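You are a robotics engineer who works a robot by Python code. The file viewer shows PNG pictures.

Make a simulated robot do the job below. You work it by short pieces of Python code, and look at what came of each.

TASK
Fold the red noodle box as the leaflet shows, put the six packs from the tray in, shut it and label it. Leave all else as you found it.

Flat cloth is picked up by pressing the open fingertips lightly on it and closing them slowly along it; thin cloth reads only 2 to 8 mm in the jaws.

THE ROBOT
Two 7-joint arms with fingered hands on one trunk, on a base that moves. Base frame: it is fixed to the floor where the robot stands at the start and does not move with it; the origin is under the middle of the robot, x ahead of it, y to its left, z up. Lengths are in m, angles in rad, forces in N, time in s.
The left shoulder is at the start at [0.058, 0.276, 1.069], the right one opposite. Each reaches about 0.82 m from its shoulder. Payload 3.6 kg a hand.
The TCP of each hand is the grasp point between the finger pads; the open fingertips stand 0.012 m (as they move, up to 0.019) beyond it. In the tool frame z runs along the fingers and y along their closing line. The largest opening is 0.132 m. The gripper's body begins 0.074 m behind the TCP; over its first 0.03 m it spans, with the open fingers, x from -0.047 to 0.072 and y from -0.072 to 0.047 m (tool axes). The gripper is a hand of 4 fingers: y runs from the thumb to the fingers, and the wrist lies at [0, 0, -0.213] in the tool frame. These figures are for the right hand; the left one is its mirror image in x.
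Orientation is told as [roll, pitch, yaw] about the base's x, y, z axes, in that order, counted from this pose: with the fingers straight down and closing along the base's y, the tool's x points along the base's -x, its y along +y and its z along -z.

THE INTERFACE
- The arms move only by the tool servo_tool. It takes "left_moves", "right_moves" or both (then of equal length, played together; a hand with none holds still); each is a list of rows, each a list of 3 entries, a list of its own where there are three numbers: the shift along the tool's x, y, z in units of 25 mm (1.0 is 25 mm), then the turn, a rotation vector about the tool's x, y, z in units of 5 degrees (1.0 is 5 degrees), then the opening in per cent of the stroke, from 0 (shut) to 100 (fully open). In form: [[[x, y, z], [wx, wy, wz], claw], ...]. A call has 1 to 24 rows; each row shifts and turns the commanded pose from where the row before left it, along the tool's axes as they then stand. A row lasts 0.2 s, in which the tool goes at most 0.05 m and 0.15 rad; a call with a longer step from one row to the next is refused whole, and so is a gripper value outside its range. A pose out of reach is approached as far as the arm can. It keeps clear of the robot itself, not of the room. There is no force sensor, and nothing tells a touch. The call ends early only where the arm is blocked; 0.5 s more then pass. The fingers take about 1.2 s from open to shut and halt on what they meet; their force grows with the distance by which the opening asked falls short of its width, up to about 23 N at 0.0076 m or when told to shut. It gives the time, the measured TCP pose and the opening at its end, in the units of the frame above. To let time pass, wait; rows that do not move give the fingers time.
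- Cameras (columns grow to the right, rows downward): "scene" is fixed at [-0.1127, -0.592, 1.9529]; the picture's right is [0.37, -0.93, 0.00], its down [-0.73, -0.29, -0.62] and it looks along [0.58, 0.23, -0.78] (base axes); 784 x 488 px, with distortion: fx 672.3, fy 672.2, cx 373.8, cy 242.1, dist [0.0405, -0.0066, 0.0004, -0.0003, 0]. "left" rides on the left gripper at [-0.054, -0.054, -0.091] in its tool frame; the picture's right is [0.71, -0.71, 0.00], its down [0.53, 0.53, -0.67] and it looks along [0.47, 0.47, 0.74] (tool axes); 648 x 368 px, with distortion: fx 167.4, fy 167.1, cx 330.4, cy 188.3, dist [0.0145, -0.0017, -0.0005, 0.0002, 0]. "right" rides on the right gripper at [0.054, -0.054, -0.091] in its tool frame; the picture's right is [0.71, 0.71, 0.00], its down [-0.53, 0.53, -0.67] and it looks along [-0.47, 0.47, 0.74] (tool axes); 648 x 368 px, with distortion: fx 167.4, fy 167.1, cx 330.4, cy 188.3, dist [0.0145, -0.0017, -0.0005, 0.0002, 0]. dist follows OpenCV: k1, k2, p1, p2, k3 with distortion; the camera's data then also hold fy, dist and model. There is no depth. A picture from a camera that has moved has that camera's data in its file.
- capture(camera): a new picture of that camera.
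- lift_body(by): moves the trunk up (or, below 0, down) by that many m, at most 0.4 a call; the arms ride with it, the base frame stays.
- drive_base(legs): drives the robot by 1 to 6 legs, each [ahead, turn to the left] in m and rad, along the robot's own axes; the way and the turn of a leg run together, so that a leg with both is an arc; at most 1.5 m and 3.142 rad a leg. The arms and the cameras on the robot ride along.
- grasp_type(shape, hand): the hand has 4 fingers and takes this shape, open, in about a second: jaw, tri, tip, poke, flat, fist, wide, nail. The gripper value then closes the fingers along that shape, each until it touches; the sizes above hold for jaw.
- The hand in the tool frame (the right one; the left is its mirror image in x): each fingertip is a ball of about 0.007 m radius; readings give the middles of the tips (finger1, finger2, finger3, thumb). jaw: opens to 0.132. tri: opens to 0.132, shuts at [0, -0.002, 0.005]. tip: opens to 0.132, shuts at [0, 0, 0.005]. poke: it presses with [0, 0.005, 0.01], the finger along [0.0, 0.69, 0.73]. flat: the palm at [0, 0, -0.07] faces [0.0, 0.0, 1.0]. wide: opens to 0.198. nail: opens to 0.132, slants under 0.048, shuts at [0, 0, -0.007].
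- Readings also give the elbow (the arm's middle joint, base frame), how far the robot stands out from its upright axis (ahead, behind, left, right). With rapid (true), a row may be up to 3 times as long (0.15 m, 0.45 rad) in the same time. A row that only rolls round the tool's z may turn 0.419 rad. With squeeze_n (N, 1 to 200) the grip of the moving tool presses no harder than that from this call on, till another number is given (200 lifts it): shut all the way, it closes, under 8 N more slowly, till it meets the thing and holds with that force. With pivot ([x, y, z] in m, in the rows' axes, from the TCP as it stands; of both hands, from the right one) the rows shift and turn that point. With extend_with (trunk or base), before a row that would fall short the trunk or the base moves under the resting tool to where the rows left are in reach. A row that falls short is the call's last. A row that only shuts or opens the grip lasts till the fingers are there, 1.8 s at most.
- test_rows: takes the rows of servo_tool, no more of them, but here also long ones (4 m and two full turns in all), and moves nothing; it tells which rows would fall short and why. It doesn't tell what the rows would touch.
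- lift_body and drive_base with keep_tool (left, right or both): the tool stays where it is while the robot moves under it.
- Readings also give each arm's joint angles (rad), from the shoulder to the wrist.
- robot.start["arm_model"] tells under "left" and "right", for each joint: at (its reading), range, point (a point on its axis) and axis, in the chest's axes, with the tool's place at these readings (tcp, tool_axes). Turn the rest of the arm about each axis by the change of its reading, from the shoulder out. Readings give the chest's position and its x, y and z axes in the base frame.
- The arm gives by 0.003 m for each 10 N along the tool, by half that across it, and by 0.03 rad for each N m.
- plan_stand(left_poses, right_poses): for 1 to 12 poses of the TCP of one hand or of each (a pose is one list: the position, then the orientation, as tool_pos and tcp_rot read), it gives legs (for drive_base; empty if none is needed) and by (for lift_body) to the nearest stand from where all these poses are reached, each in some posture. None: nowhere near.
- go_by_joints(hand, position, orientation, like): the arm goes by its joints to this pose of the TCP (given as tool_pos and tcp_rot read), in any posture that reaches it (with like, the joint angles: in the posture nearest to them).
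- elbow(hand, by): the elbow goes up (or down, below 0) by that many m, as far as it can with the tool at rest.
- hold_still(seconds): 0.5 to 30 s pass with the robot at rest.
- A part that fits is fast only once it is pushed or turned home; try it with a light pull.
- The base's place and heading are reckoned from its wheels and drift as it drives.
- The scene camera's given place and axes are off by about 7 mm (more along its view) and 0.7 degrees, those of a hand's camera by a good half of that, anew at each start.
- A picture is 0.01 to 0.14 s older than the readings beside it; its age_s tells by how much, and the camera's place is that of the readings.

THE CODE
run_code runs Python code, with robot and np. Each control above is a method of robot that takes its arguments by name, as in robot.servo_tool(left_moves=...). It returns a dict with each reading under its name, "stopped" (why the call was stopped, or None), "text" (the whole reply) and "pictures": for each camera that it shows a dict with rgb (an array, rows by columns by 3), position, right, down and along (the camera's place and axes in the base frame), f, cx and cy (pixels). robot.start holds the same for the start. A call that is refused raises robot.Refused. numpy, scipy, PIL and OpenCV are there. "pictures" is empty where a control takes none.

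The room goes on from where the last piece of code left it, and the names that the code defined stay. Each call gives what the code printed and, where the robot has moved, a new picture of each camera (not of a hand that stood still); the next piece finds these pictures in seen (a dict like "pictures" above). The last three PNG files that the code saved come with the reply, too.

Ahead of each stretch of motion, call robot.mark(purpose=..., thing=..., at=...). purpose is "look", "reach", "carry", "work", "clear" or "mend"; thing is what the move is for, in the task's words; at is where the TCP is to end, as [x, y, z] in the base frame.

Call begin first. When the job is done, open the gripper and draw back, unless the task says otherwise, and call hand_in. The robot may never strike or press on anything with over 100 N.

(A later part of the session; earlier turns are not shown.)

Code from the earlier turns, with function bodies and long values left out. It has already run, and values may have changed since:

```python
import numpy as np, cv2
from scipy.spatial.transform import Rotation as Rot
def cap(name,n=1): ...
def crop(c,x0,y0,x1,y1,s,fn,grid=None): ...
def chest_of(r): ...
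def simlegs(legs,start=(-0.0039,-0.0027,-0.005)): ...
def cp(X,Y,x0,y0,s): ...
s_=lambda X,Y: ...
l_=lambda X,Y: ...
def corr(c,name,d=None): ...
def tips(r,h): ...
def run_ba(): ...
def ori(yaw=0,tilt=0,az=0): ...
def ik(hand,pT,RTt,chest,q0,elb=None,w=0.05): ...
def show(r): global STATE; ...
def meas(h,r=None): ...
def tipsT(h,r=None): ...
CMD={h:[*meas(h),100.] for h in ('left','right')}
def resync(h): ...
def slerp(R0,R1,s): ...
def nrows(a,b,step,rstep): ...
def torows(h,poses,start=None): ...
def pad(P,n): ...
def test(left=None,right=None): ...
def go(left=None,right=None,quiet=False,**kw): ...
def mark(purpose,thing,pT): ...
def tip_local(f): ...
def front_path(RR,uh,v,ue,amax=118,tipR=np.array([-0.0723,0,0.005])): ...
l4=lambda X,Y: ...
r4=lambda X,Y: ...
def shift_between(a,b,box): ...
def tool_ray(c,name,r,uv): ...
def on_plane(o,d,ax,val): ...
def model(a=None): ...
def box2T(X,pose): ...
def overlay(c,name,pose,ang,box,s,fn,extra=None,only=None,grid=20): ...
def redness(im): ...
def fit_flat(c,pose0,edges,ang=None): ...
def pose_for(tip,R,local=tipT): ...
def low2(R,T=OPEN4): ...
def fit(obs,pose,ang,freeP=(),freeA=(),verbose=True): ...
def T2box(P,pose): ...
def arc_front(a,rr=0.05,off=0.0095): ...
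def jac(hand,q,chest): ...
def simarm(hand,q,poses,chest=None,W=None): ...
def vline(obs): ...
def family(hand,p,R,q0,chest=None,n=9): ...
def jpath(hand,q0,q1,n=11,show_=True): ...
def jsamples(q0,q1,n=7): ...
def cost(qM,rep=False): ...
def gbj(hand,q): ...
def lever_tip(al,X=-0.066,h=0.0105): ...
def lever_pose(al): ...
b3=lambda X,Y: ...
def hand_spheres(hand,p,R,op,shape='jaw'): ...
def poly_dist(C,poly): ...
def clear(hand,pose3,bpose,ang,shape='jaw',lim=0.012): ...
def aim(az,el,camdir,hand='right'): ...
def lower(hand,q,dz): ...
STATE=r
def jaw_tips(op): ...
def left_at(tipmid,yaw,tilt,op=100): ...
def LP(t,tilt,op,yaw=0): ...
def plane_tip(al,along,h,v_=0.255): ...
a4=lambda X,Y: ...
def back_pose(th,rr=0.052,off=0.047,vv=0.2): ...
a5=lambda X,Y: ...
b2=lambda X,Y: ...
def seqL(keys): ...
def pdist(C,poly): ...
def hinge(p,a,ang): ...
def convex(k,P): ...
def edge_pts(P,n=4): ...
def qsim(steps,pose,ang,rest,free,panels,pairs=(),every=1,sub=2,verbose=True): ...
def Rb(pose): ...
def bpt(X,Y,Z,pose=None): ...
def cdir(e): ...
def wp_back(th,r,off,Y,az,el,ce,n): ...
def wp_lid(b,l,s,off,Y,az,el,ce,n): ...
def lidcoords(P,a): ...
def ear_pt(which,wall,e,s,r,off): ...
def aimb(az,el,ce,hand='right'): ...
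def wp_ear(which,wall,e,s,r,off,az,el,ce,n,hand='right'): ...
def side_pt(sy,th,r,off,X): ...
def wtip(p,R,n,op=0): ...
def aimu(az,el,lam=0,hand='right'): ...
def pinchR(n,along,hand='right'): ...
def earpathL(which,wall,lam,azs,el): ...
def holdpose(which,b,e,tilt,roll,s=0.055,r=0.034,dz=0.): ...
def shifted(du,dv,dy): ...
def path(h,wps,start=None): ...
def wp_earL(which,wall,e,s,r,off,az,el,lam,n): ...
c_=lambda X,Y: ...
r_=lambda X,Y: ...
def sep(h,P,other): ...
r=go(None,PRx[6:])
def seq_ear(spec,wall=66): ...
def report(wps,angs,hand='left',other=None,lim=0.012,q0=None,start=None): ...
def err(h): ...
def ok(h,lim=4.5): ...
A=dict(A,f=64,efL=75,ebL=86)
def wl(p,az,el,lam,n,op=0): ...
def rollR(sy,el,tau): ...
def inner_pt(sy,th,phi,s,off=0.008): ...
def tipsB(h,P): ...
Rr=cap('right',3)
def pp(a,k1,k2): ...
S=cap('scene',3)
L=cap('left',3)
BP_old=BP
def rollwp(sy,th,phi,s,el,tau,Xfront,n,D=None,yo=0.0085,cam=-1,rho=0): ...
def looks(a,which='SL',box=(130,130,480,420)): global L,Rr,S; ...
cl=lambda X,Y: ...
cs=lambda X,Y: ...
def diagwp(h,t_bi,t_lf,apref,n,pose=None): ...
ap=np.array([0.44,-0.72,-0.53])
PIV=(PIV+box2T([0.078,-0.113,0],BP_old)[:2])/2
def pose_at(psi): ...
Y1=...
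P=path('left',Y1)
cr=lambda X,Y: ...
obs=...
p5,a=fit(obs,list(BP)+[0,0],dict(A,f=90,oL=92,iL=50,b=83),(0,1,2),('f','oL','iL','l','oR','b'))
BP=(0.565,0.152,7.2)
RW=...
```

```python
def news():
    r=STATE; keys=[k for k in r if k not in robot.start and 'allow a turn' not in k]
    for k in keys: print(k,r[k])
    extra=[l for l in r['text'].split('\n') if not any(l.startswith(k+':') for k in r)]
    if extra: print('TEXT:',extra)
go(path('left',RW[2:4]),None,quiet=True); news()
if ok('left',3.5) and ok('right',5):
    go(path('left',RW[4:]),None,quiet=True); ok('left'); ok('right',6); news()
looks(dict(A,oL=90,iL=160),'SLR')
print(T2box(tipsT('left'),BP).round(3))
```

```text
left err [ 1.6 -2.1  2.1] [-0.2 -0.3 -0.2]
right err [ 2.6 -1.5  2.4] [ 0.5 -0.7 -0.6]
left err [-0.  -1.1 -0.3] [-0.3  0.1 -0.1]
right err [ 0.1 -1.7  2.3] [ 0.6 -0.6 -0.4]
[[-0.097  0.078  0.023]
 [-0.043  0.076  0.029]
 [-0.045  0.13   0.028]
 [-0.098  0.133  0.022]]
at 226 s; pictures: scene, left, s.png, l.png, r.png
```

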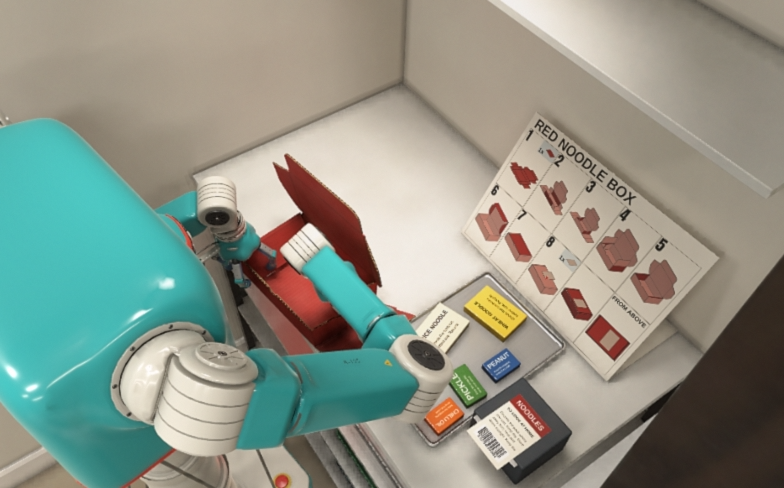

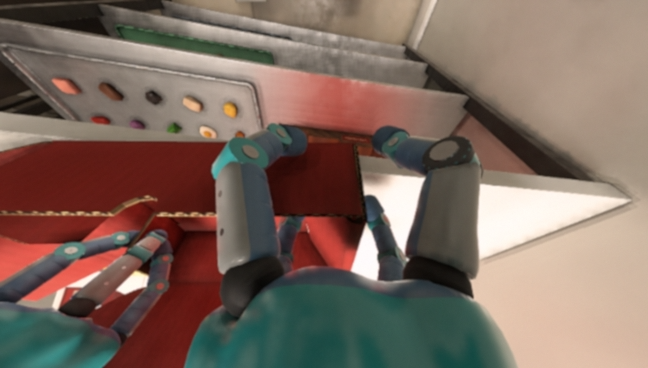

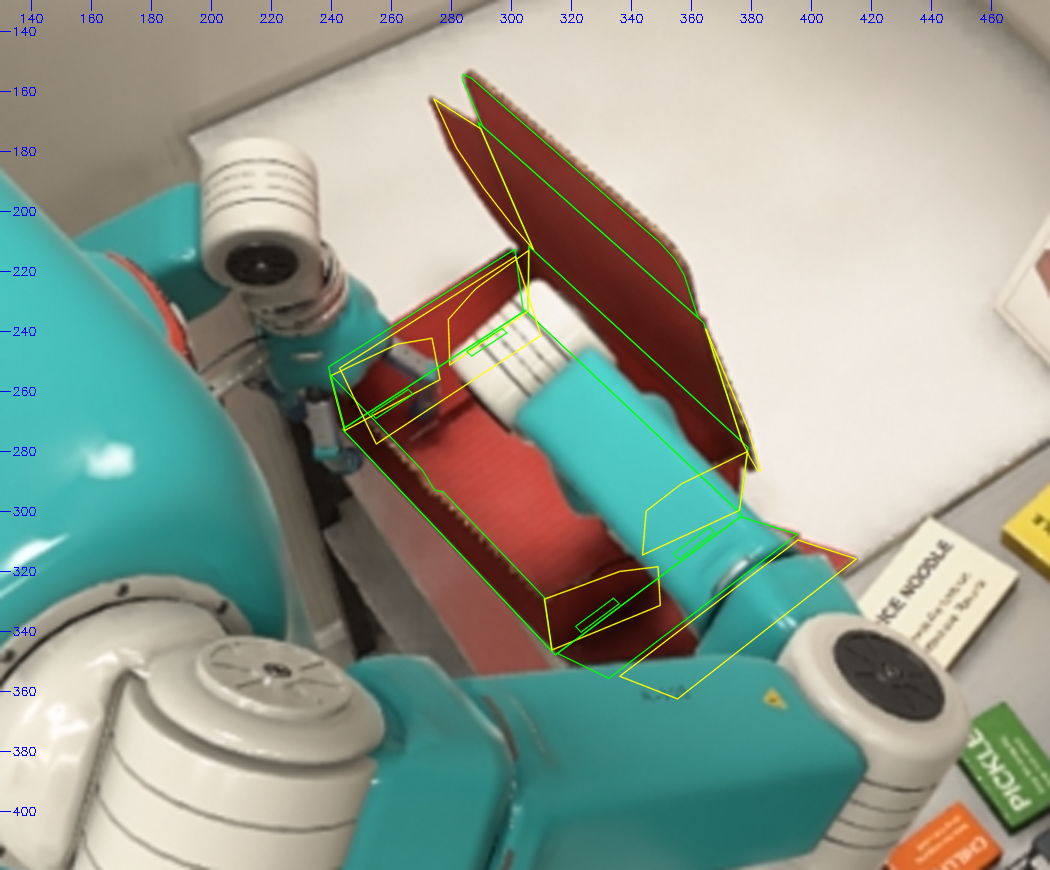

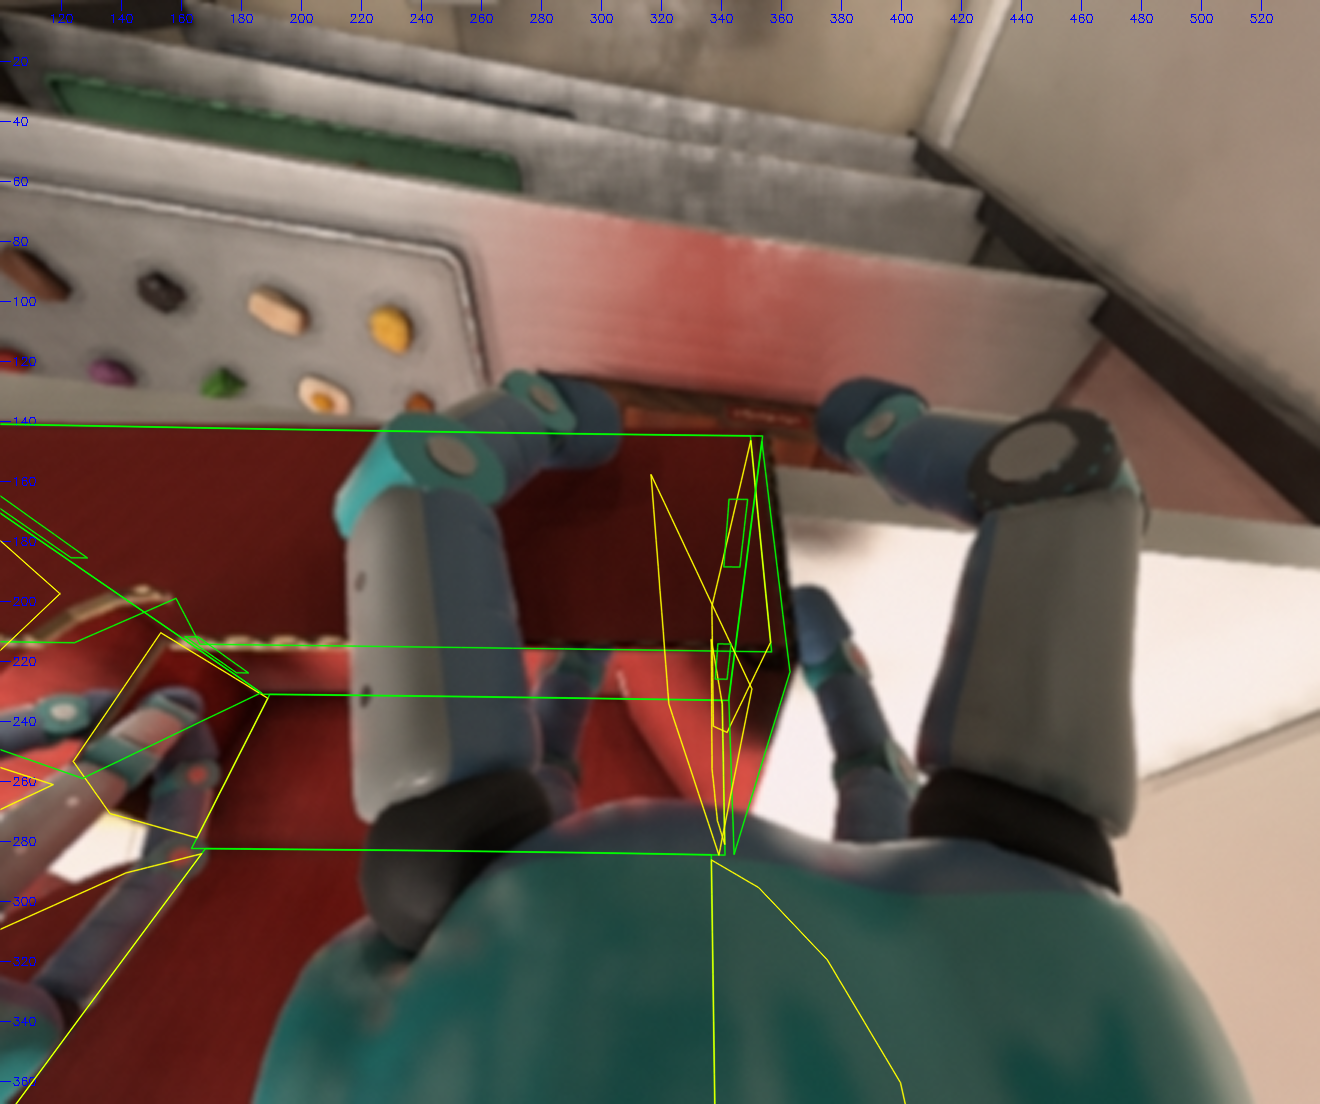

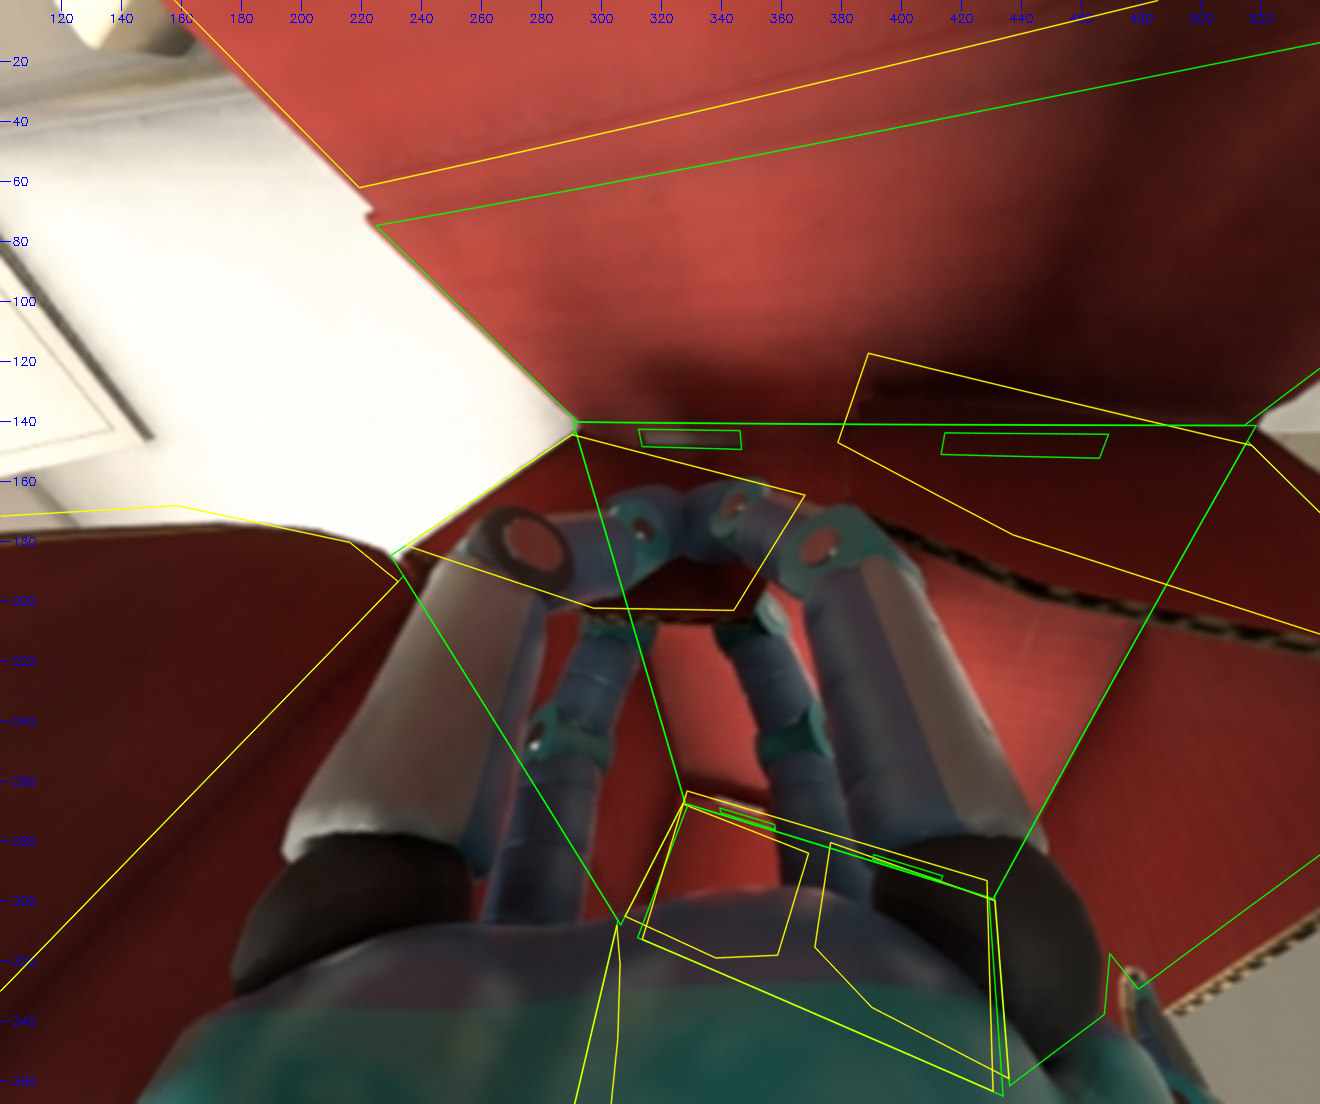

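```python
print(STATE['text']); print(CMD['left'][2])
crop(L,240,150,420,300,6,'l.png',20); crop(S,220,200,330,300,9,'s.png',20)
```

```text
clock: 218.6
left_tool_pos: [0.5367, -0.0641, 0.8729]
left_tcp_rot: [0.101, 0.094, -2.819]
left_opening: 0.0654
left_shape: jaw
left_fingertips: [[-0.0373, 0.0001, 0.0046], [0.0002, 0.0398, 0.0053], [0.0362, 0.0, 0.0056], [0.0005, -0.0399, 0.0051]]
left_joint angles: [0.073, 0.04, -0.581, 2.053, 0.0, -1.963, -0.209]
left_elbow: [0.384, 0.1816, 0.9673]
right_tool_pos: [0.5308, -0.2927, 0.8854]
right_tcp_rot: [-0.283, -0.232, 0.201]
right_opening: 0.0036
right_shape: jaw
right_fingertips: [[0.0061, 0.0, 0.0042], [0.0007, 0.0075, 0.0044], [-0.0062, 0.0001, 0.0049], [-0.0001, -0.0073, 0.0054]]
right_joint angles: [0.88, 0.443, -1.29, 1.826, 0.586, -1.621, -0.695]
right_elbow: [0.3087, -0.4823, 1.1044]
left joints allow a turn about the tool's z of: [4.887, -0.698]
trunk travel left (down, up): [-0.555, 0.121]
robot x, y, heading: [0.2095, -0.0378, -0.443]
stands out: [0.432, 0.255, 0.349, 0.407]
chest position: [0.2057, -0.0425, 1.2786]
chest axes: [[0.9052, -0.4249, -0.0041], [0.4249, 0.9052, 0.0001], [0.0036, -0.0019, 1.0]]
30.268694665275792
at 226 s; pictures: l.png, s.png
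```

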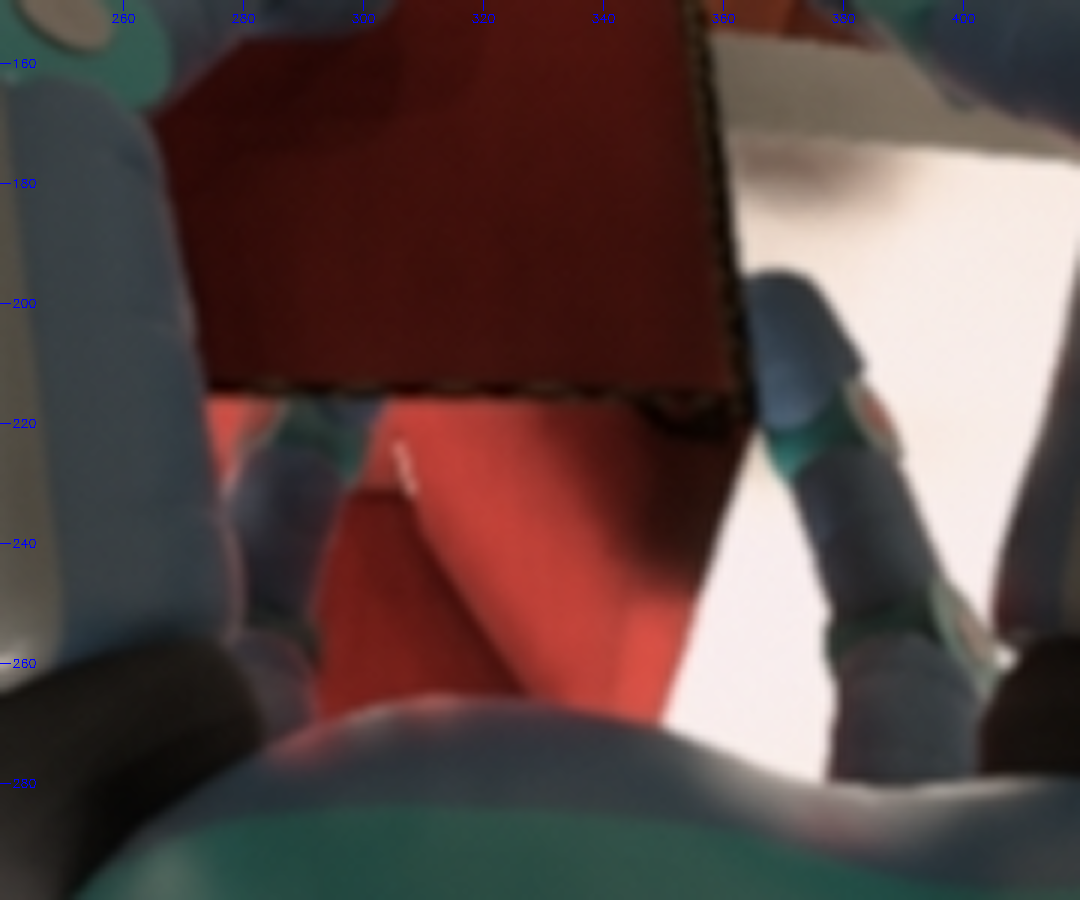

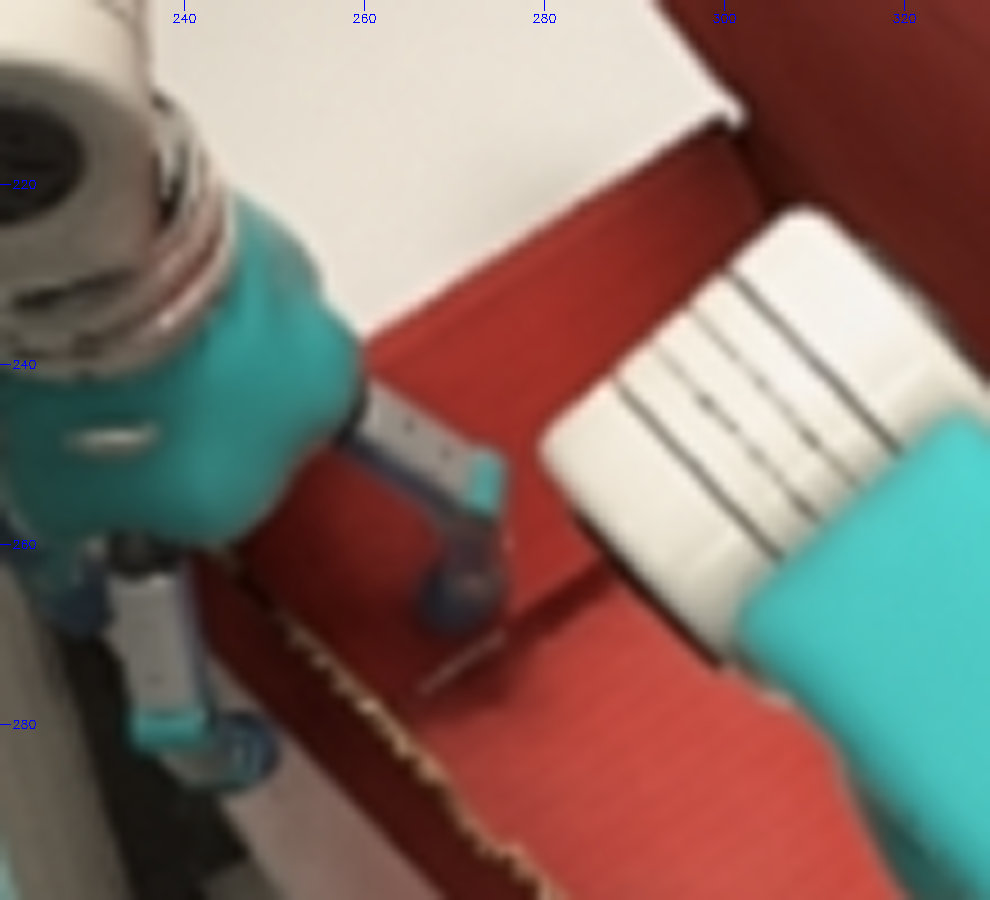

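```python
r=robot.capture(camera='left'); print(r['left_opening'],r['left_fingertips'],r['clock'])
go(path('left',[(None,None,26,1)]),None,quiet=True,squeeze_n=200); news(); ok('left'); ok('right',6)
print(STATE['left_opening'],STATE['clock'],T2box(tipsT('left'),BP).round(3))
looks(dict(A,oL=90,iL=163),'SL')
```

```text
Traceback (most recent call last):
  File "code169", line 1, in <module>
    r=robot.capture(camera='left'); print(r['left_opening'],r['left_fingertips'],r['clock'])
                                          ~^^^^^^^^^^^^^^^^
KeyError: 'left_opening'
at 228 s; pictures: none, as the robot has not moved
```

```python
go(path('left',[(None,None,26,1)]),None,quiet=True,squeeze_n=200); news(); ok('left'); ok('right',6)
print(STATE['left_opening'],STATE['clock'],T2box(tipsT('left'),BP).round(3))
looks(dict(A,oL=90,iL=163),'SL')
```

```text
left err [-0.1 -1.  -0.4] [-0.3  0.1 -0.1]
right err [-0.  -1.5  2.4] [ 0.6 -0.6 -0.3]
0.0655 235.6 [[-0.097  0.078  0.022]
 [-0.043  0.076  0.029]
 [-0.045  0.13   0.028]
 [-0.098  0.133  0.021]]
at 240 s; pictures: scene, s.png, l.png
```

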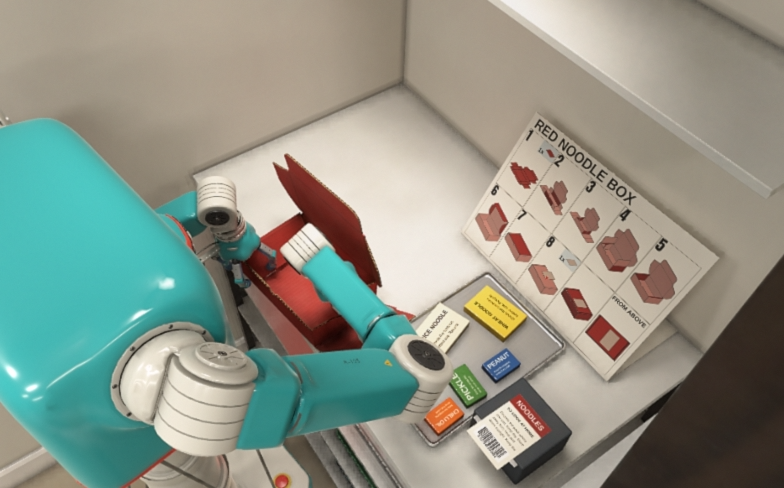

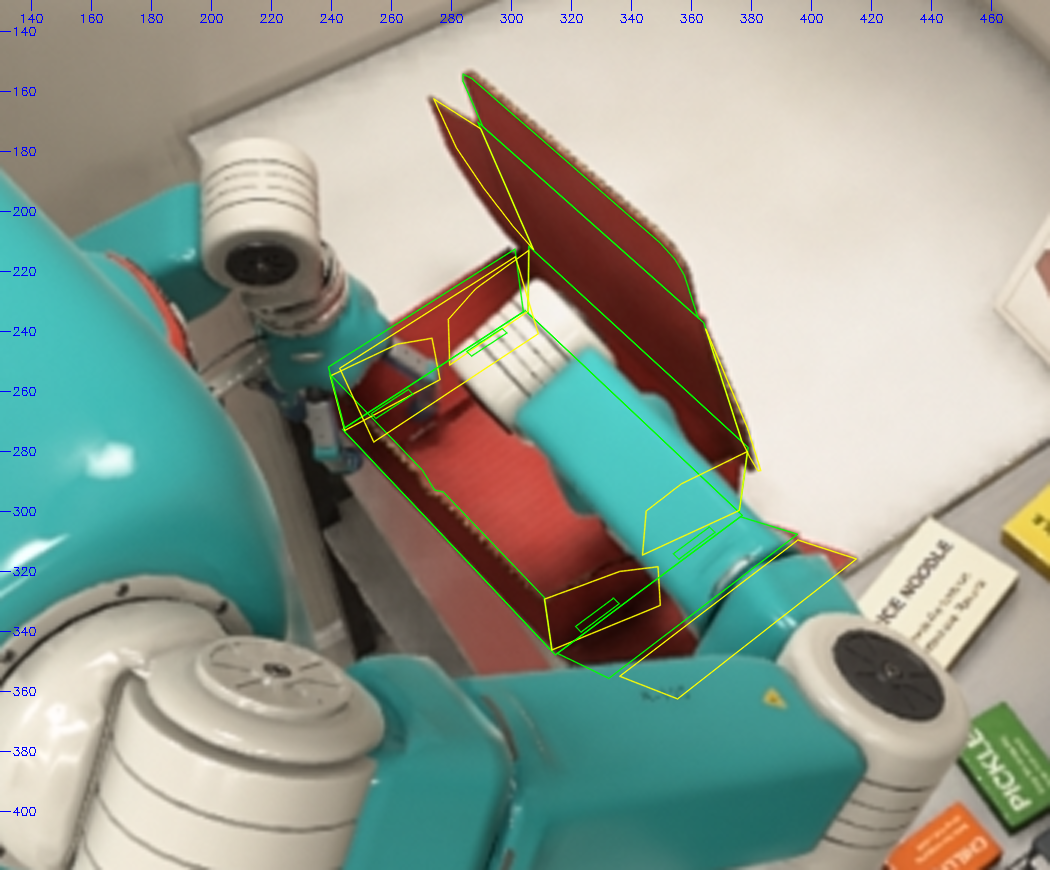

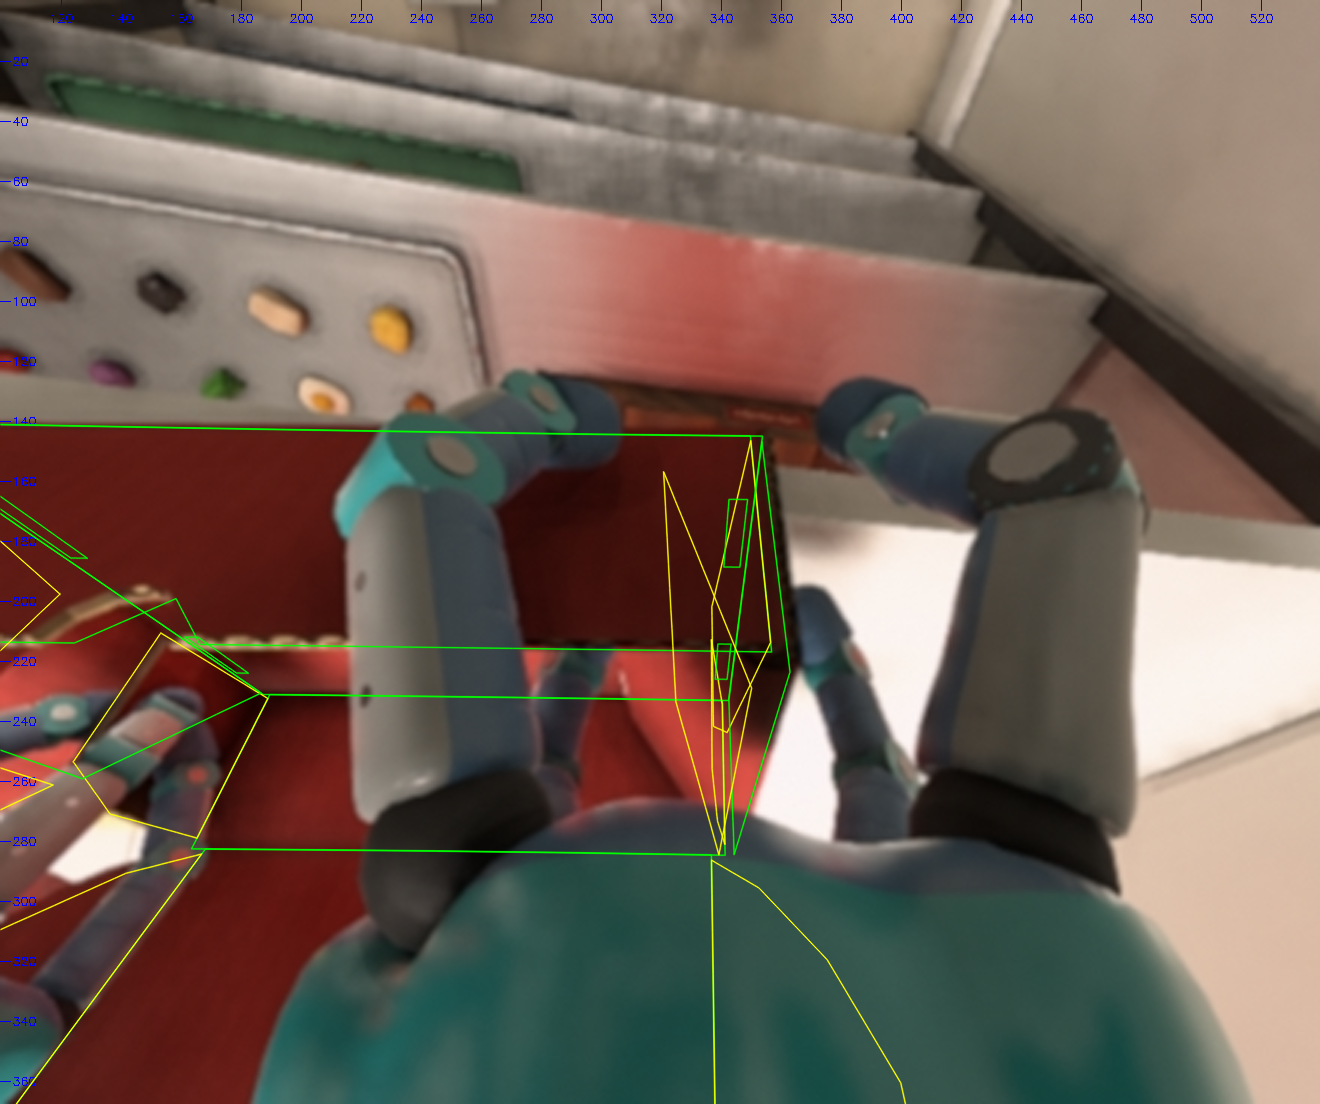

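```python
L=cap('left',8); Rr=cap('right',6)
def bright(c,g=0.5):
    d=dict(c); d['rgb']=(255*(c['rgb']/255.)**g).astype(np.uint8); return d
crop(bright(L,0.45),300,180,390,280,11,'l.png',10); crop(bright(Rr,0.5),290,240,460,320,7,'r.png',10)
print(STATE['left_fingertips'],STATE['left_joint angles'])
```

```text
[[-0.0373, 0.0001, 0.0046], [0.0002, 0.0398, 0.0053], [0.0362, 0.0, 0.0056], [0.0005, -0.0399, 0.0051]] [0.073, 0.04, -0.581, 2.053, 0.0, -1.963, -0.209]
at 250 s; pictures: l.png, r.png
```

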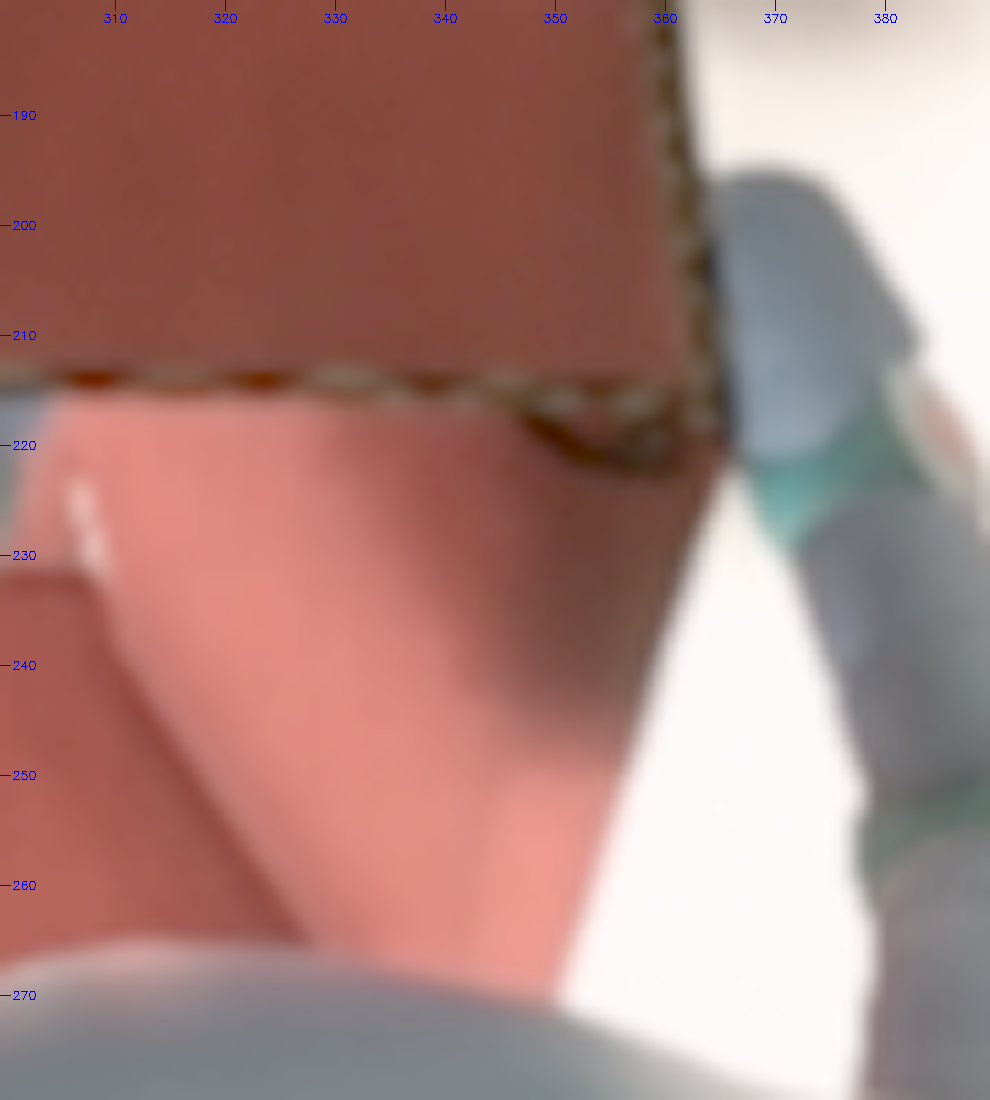

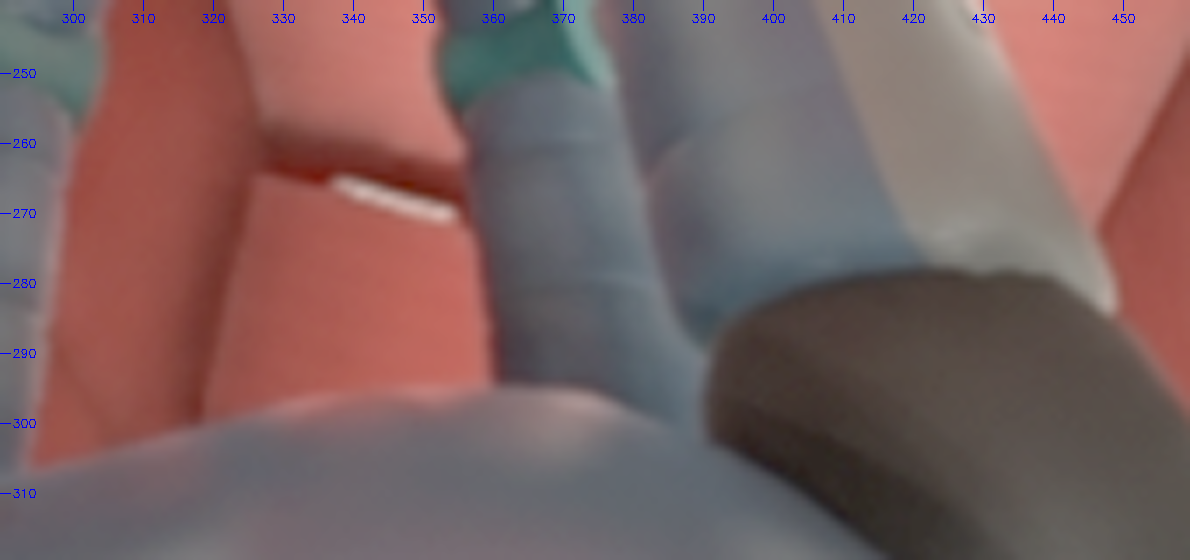

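```python
R_=CMD['left'][1]
pc=bpt(-0.0745,0.1105,0.027)-R_[:,2]*0.005
mark('work','left inner wall of the box',pc)
P=path('left',[(pc,R_,0,2)]); P=[(p,R,0) for p,R,o in P]
go(P,None,quiet=True); news(); ok('left'); ok('right',6)
print(STATE['left_opening'],STATE['clock'],T2box(tipsT('left'),BP).round(3),STATE['left_fingertips'])
looks(dict(A,oL=90,iL=170),'SL')
```

```text
left err [ 0.6 -2.4  1.5] [-0.3  0.1 -0.1]
right err [ 0.  -0.5  2.2] [ 0.4 -0.5 -0.3]
0.0655 251.0 [[-0.1    0.082  0.025]
 [-0.046  0.08   0.032]
 [-0.049  0.134  0.031]
 [-0.102  0.137  0.024]] [[-0.0373, 0.0001, 0.0046], [0.0002, 0.0398, 0.0053], [0.0362, 0.0, 0.0056], [0.0005, -0.0399, 0.0051]]
at 256 s; pictures: scene, left, s.png, l.png
```

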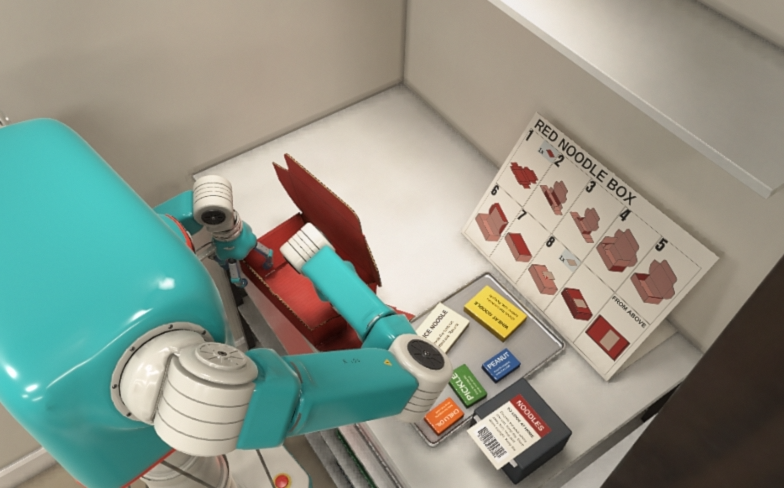

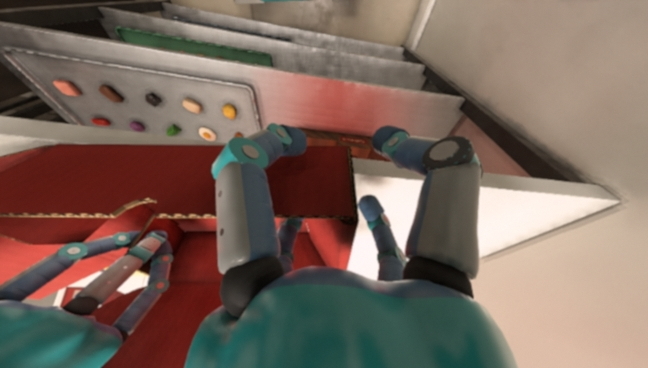

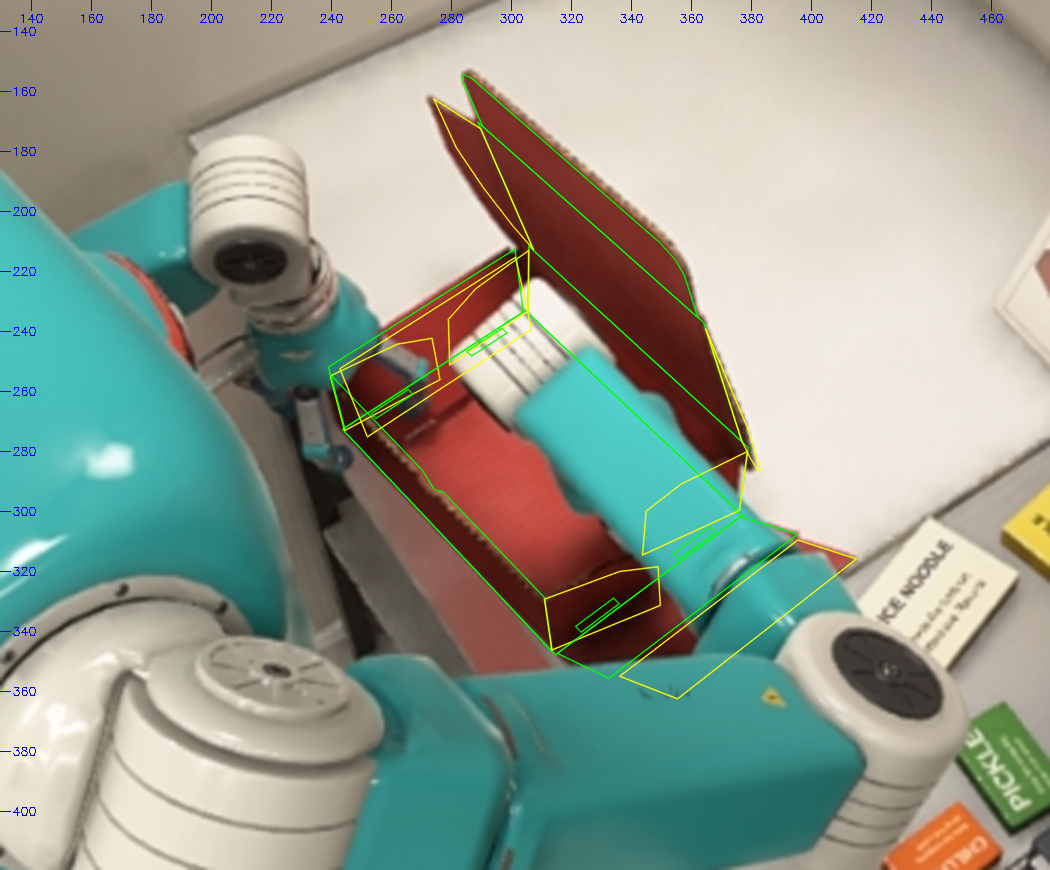

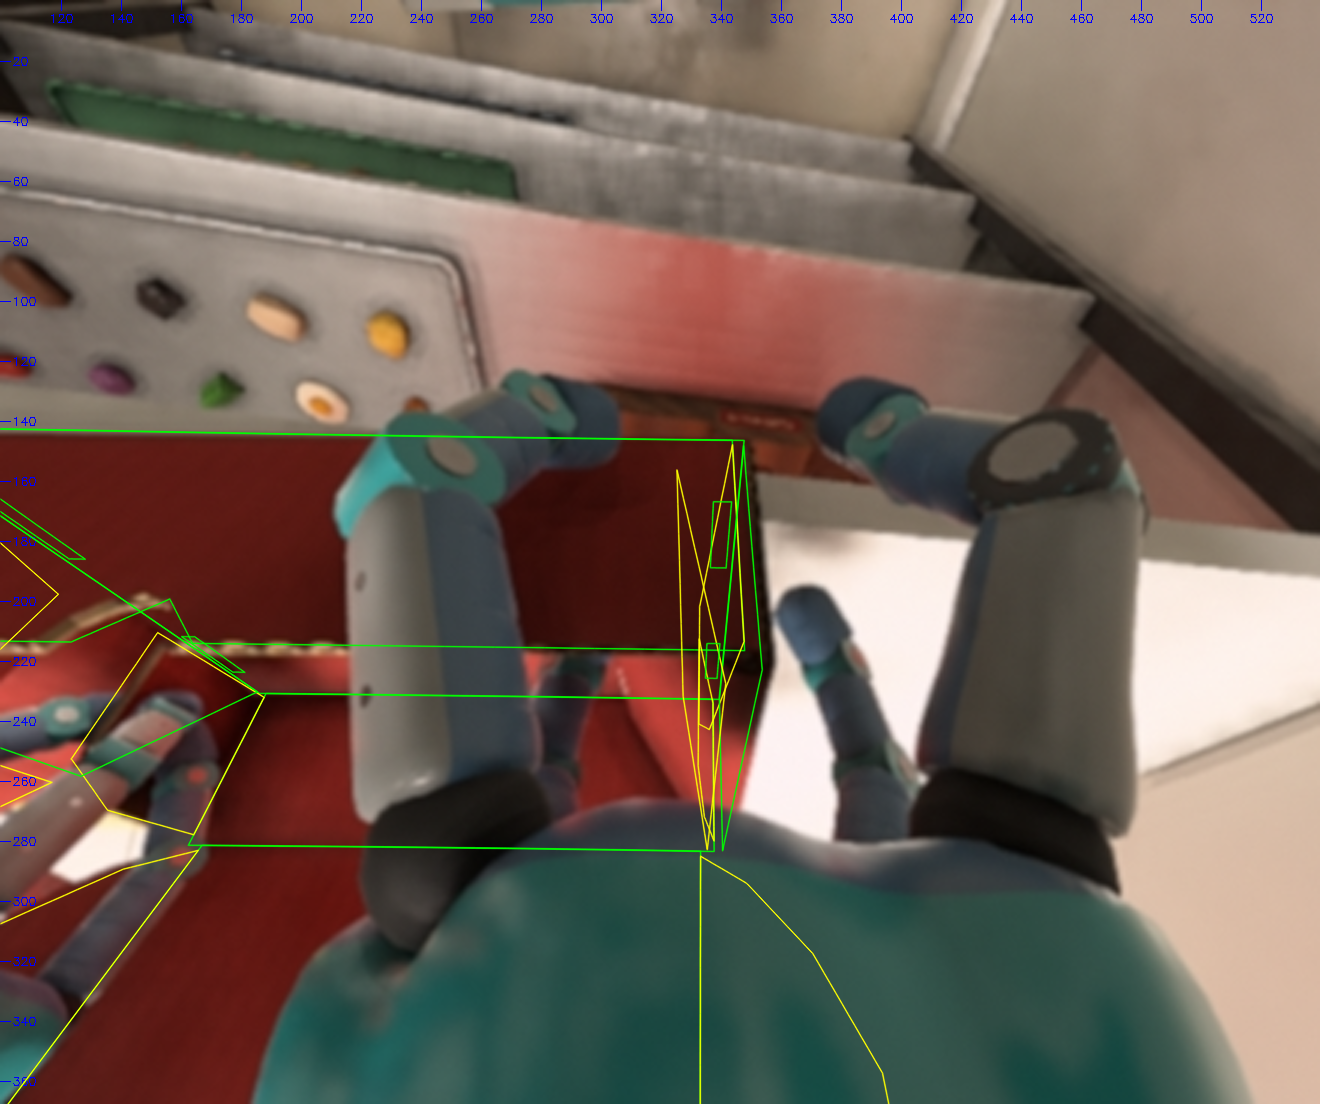

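```python
go(path('left',[(None,None,54,1)]),None,quiet=True); print(STATE['left_opening'],STATE['left_fingertips'])
go(path('left',[(None,None,0,1)]),None,quiet=True); news(); ok('left'); ok('right',6)
print(STATE['left_opening'],STATE['clock'],T2box(tipsT('left'),BP).round(3),STATE['left_fingertips'])
looks(dict(A,oL=90,iL=170),'SL')
```

```text
0.0712 [[-0.0418, -0.0001, 0.0065], [0.0004, 0.0435, 0.0056], [0.0422, 0.0005, 0.0052], [-0.0003, -0.0429, 0.0066]]
left err [-1.5 -0.4 -0.8] [-0.2  0.1 -0.1]
right err [ 2.4 -1.5  1.3] [ 0.3 -0.8 -0.8]
0.0268 261.4 [[-0.082  0.105  0.03 ]
 [-0.055  0.089  0.031]
 [-0.064  0.122  0.03 ]
 [-0.08   0.114  0.031]] [[-0.0079, -0.0001, 0.0], [0.0002, 0.0299, 0.0031], [0.0169, 0.0002, 0.0025], [0.0, -0.0051, -0.0004]]
at 261 s; pictures: scene, right, left, s.png, l.png
```

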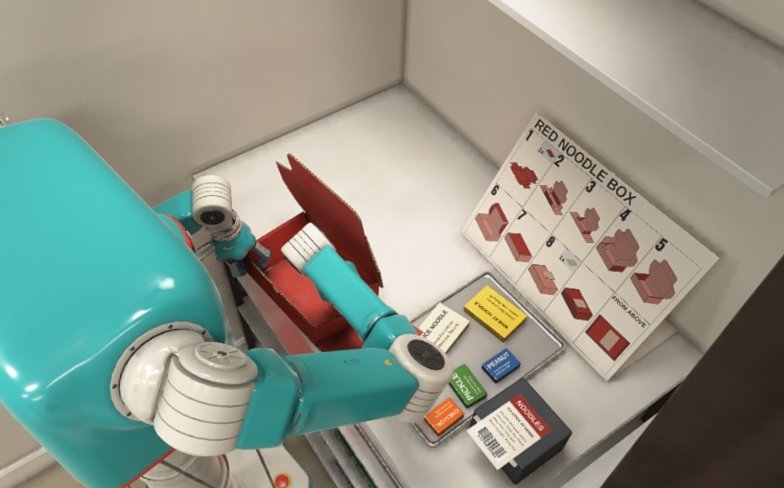

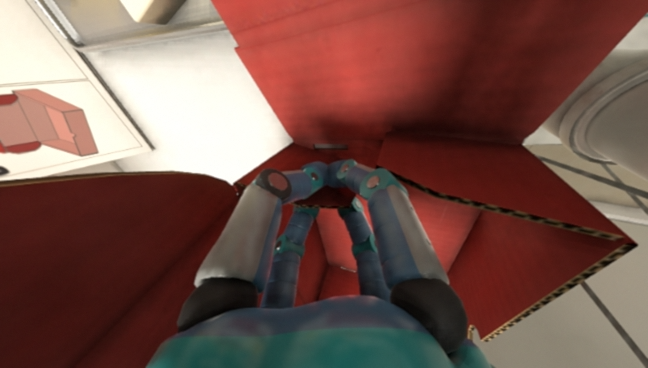

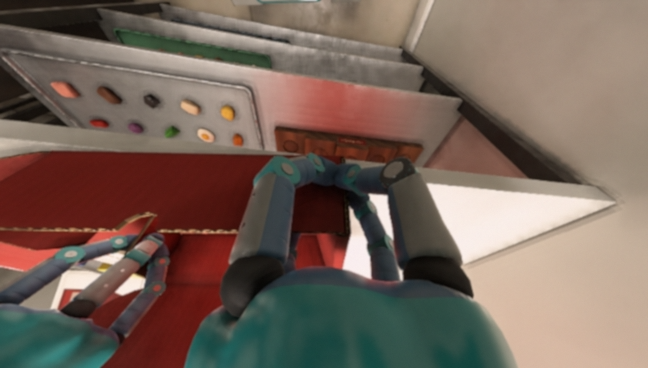

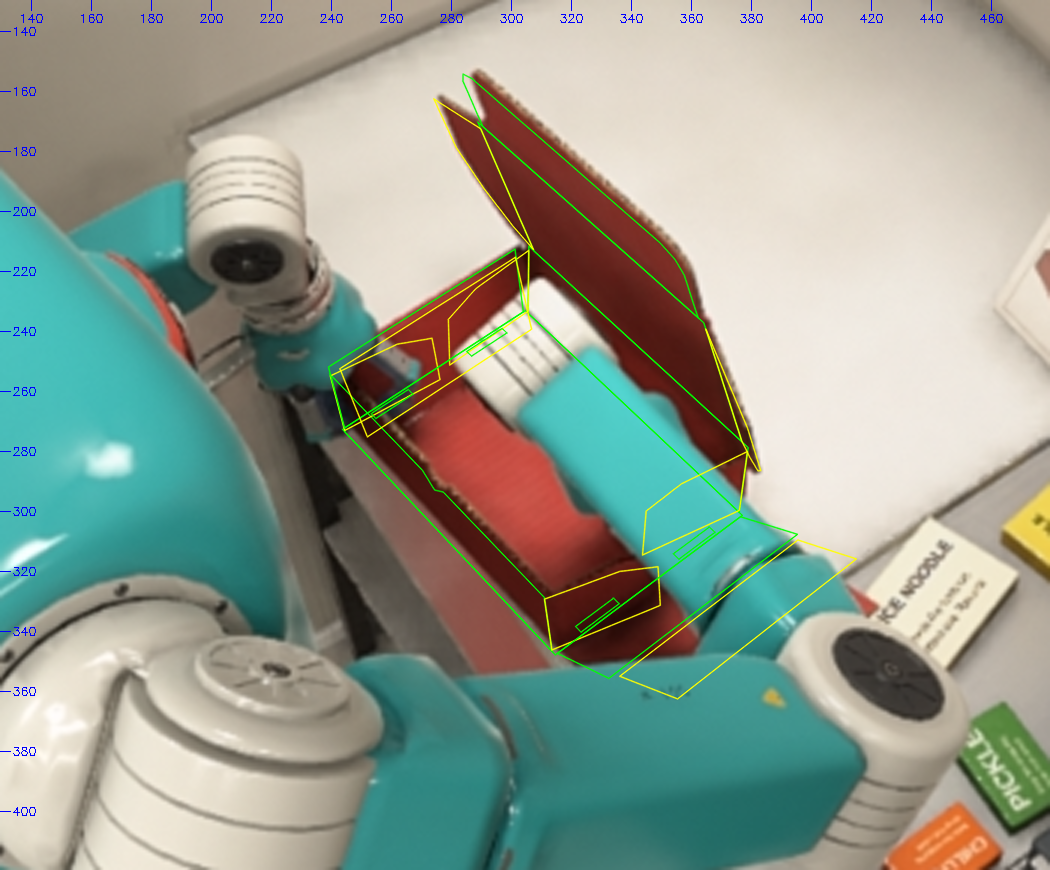

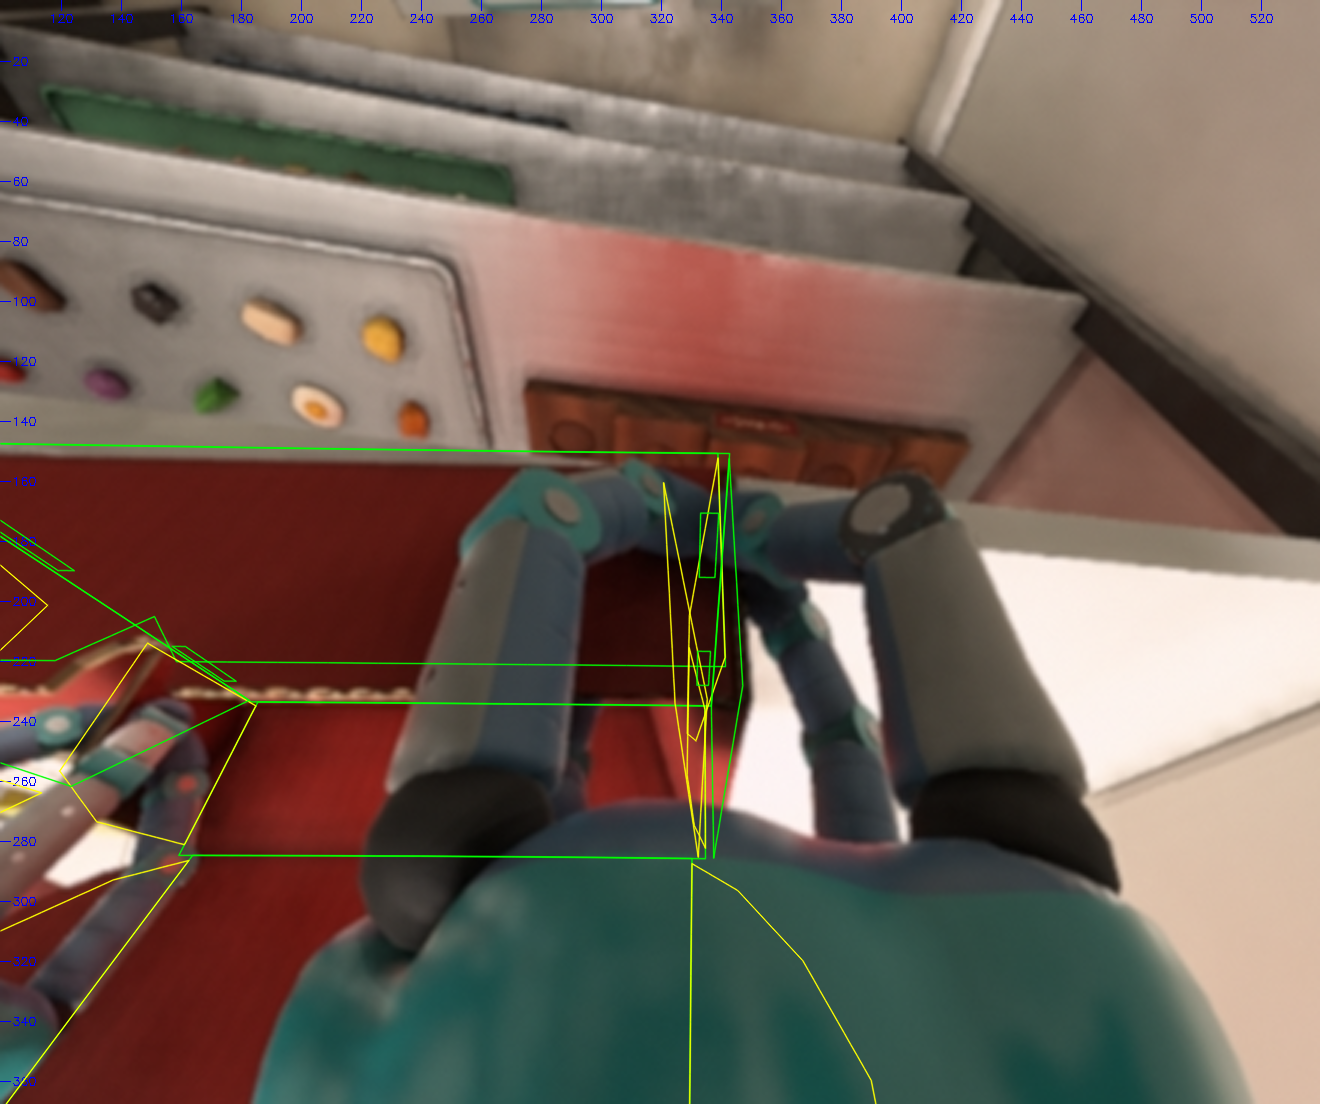

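```python
pc=bpt(-0.0735,0.1135,0.027)-R_[:,2]*0.005
P=path('left',[(pc,R_,24,2)]); P=[(p,R,24) for p,R,o in P]
go(P,None,quiet=True); news(); ok('left'); ok('right',6)
print(STATE['left_opening'],STATE['clock'],T2box(tipsT('left'),BP).round(3),STATE['left_fingertips'])
looks(dict(A,oL=90,iL=170),'SLR')
```

```text
left err [ 0.8 -2.6 -0.4] [-0.3 -0.2 -0. ]
right err [ 1.8 -2.1  1.3] [ 0.2 -0.6 -0.7]
0.0318 262.2 [[-0.089  0.095  0.023]
 [-0.056  0.093  0.028]
 [-0.056  0.128  0.028]
 [-0.087  0.126  0.025]] [[-0.0232, -0.0004, 0.0062], [-0.0006, 0.0251, 0.0064], [0.0244, 0.0003, 0.0057], [0.0011, -0.0211, 0.0047]]
at 262 s; pictures: scene, left, s.png, l.png, r.png
```

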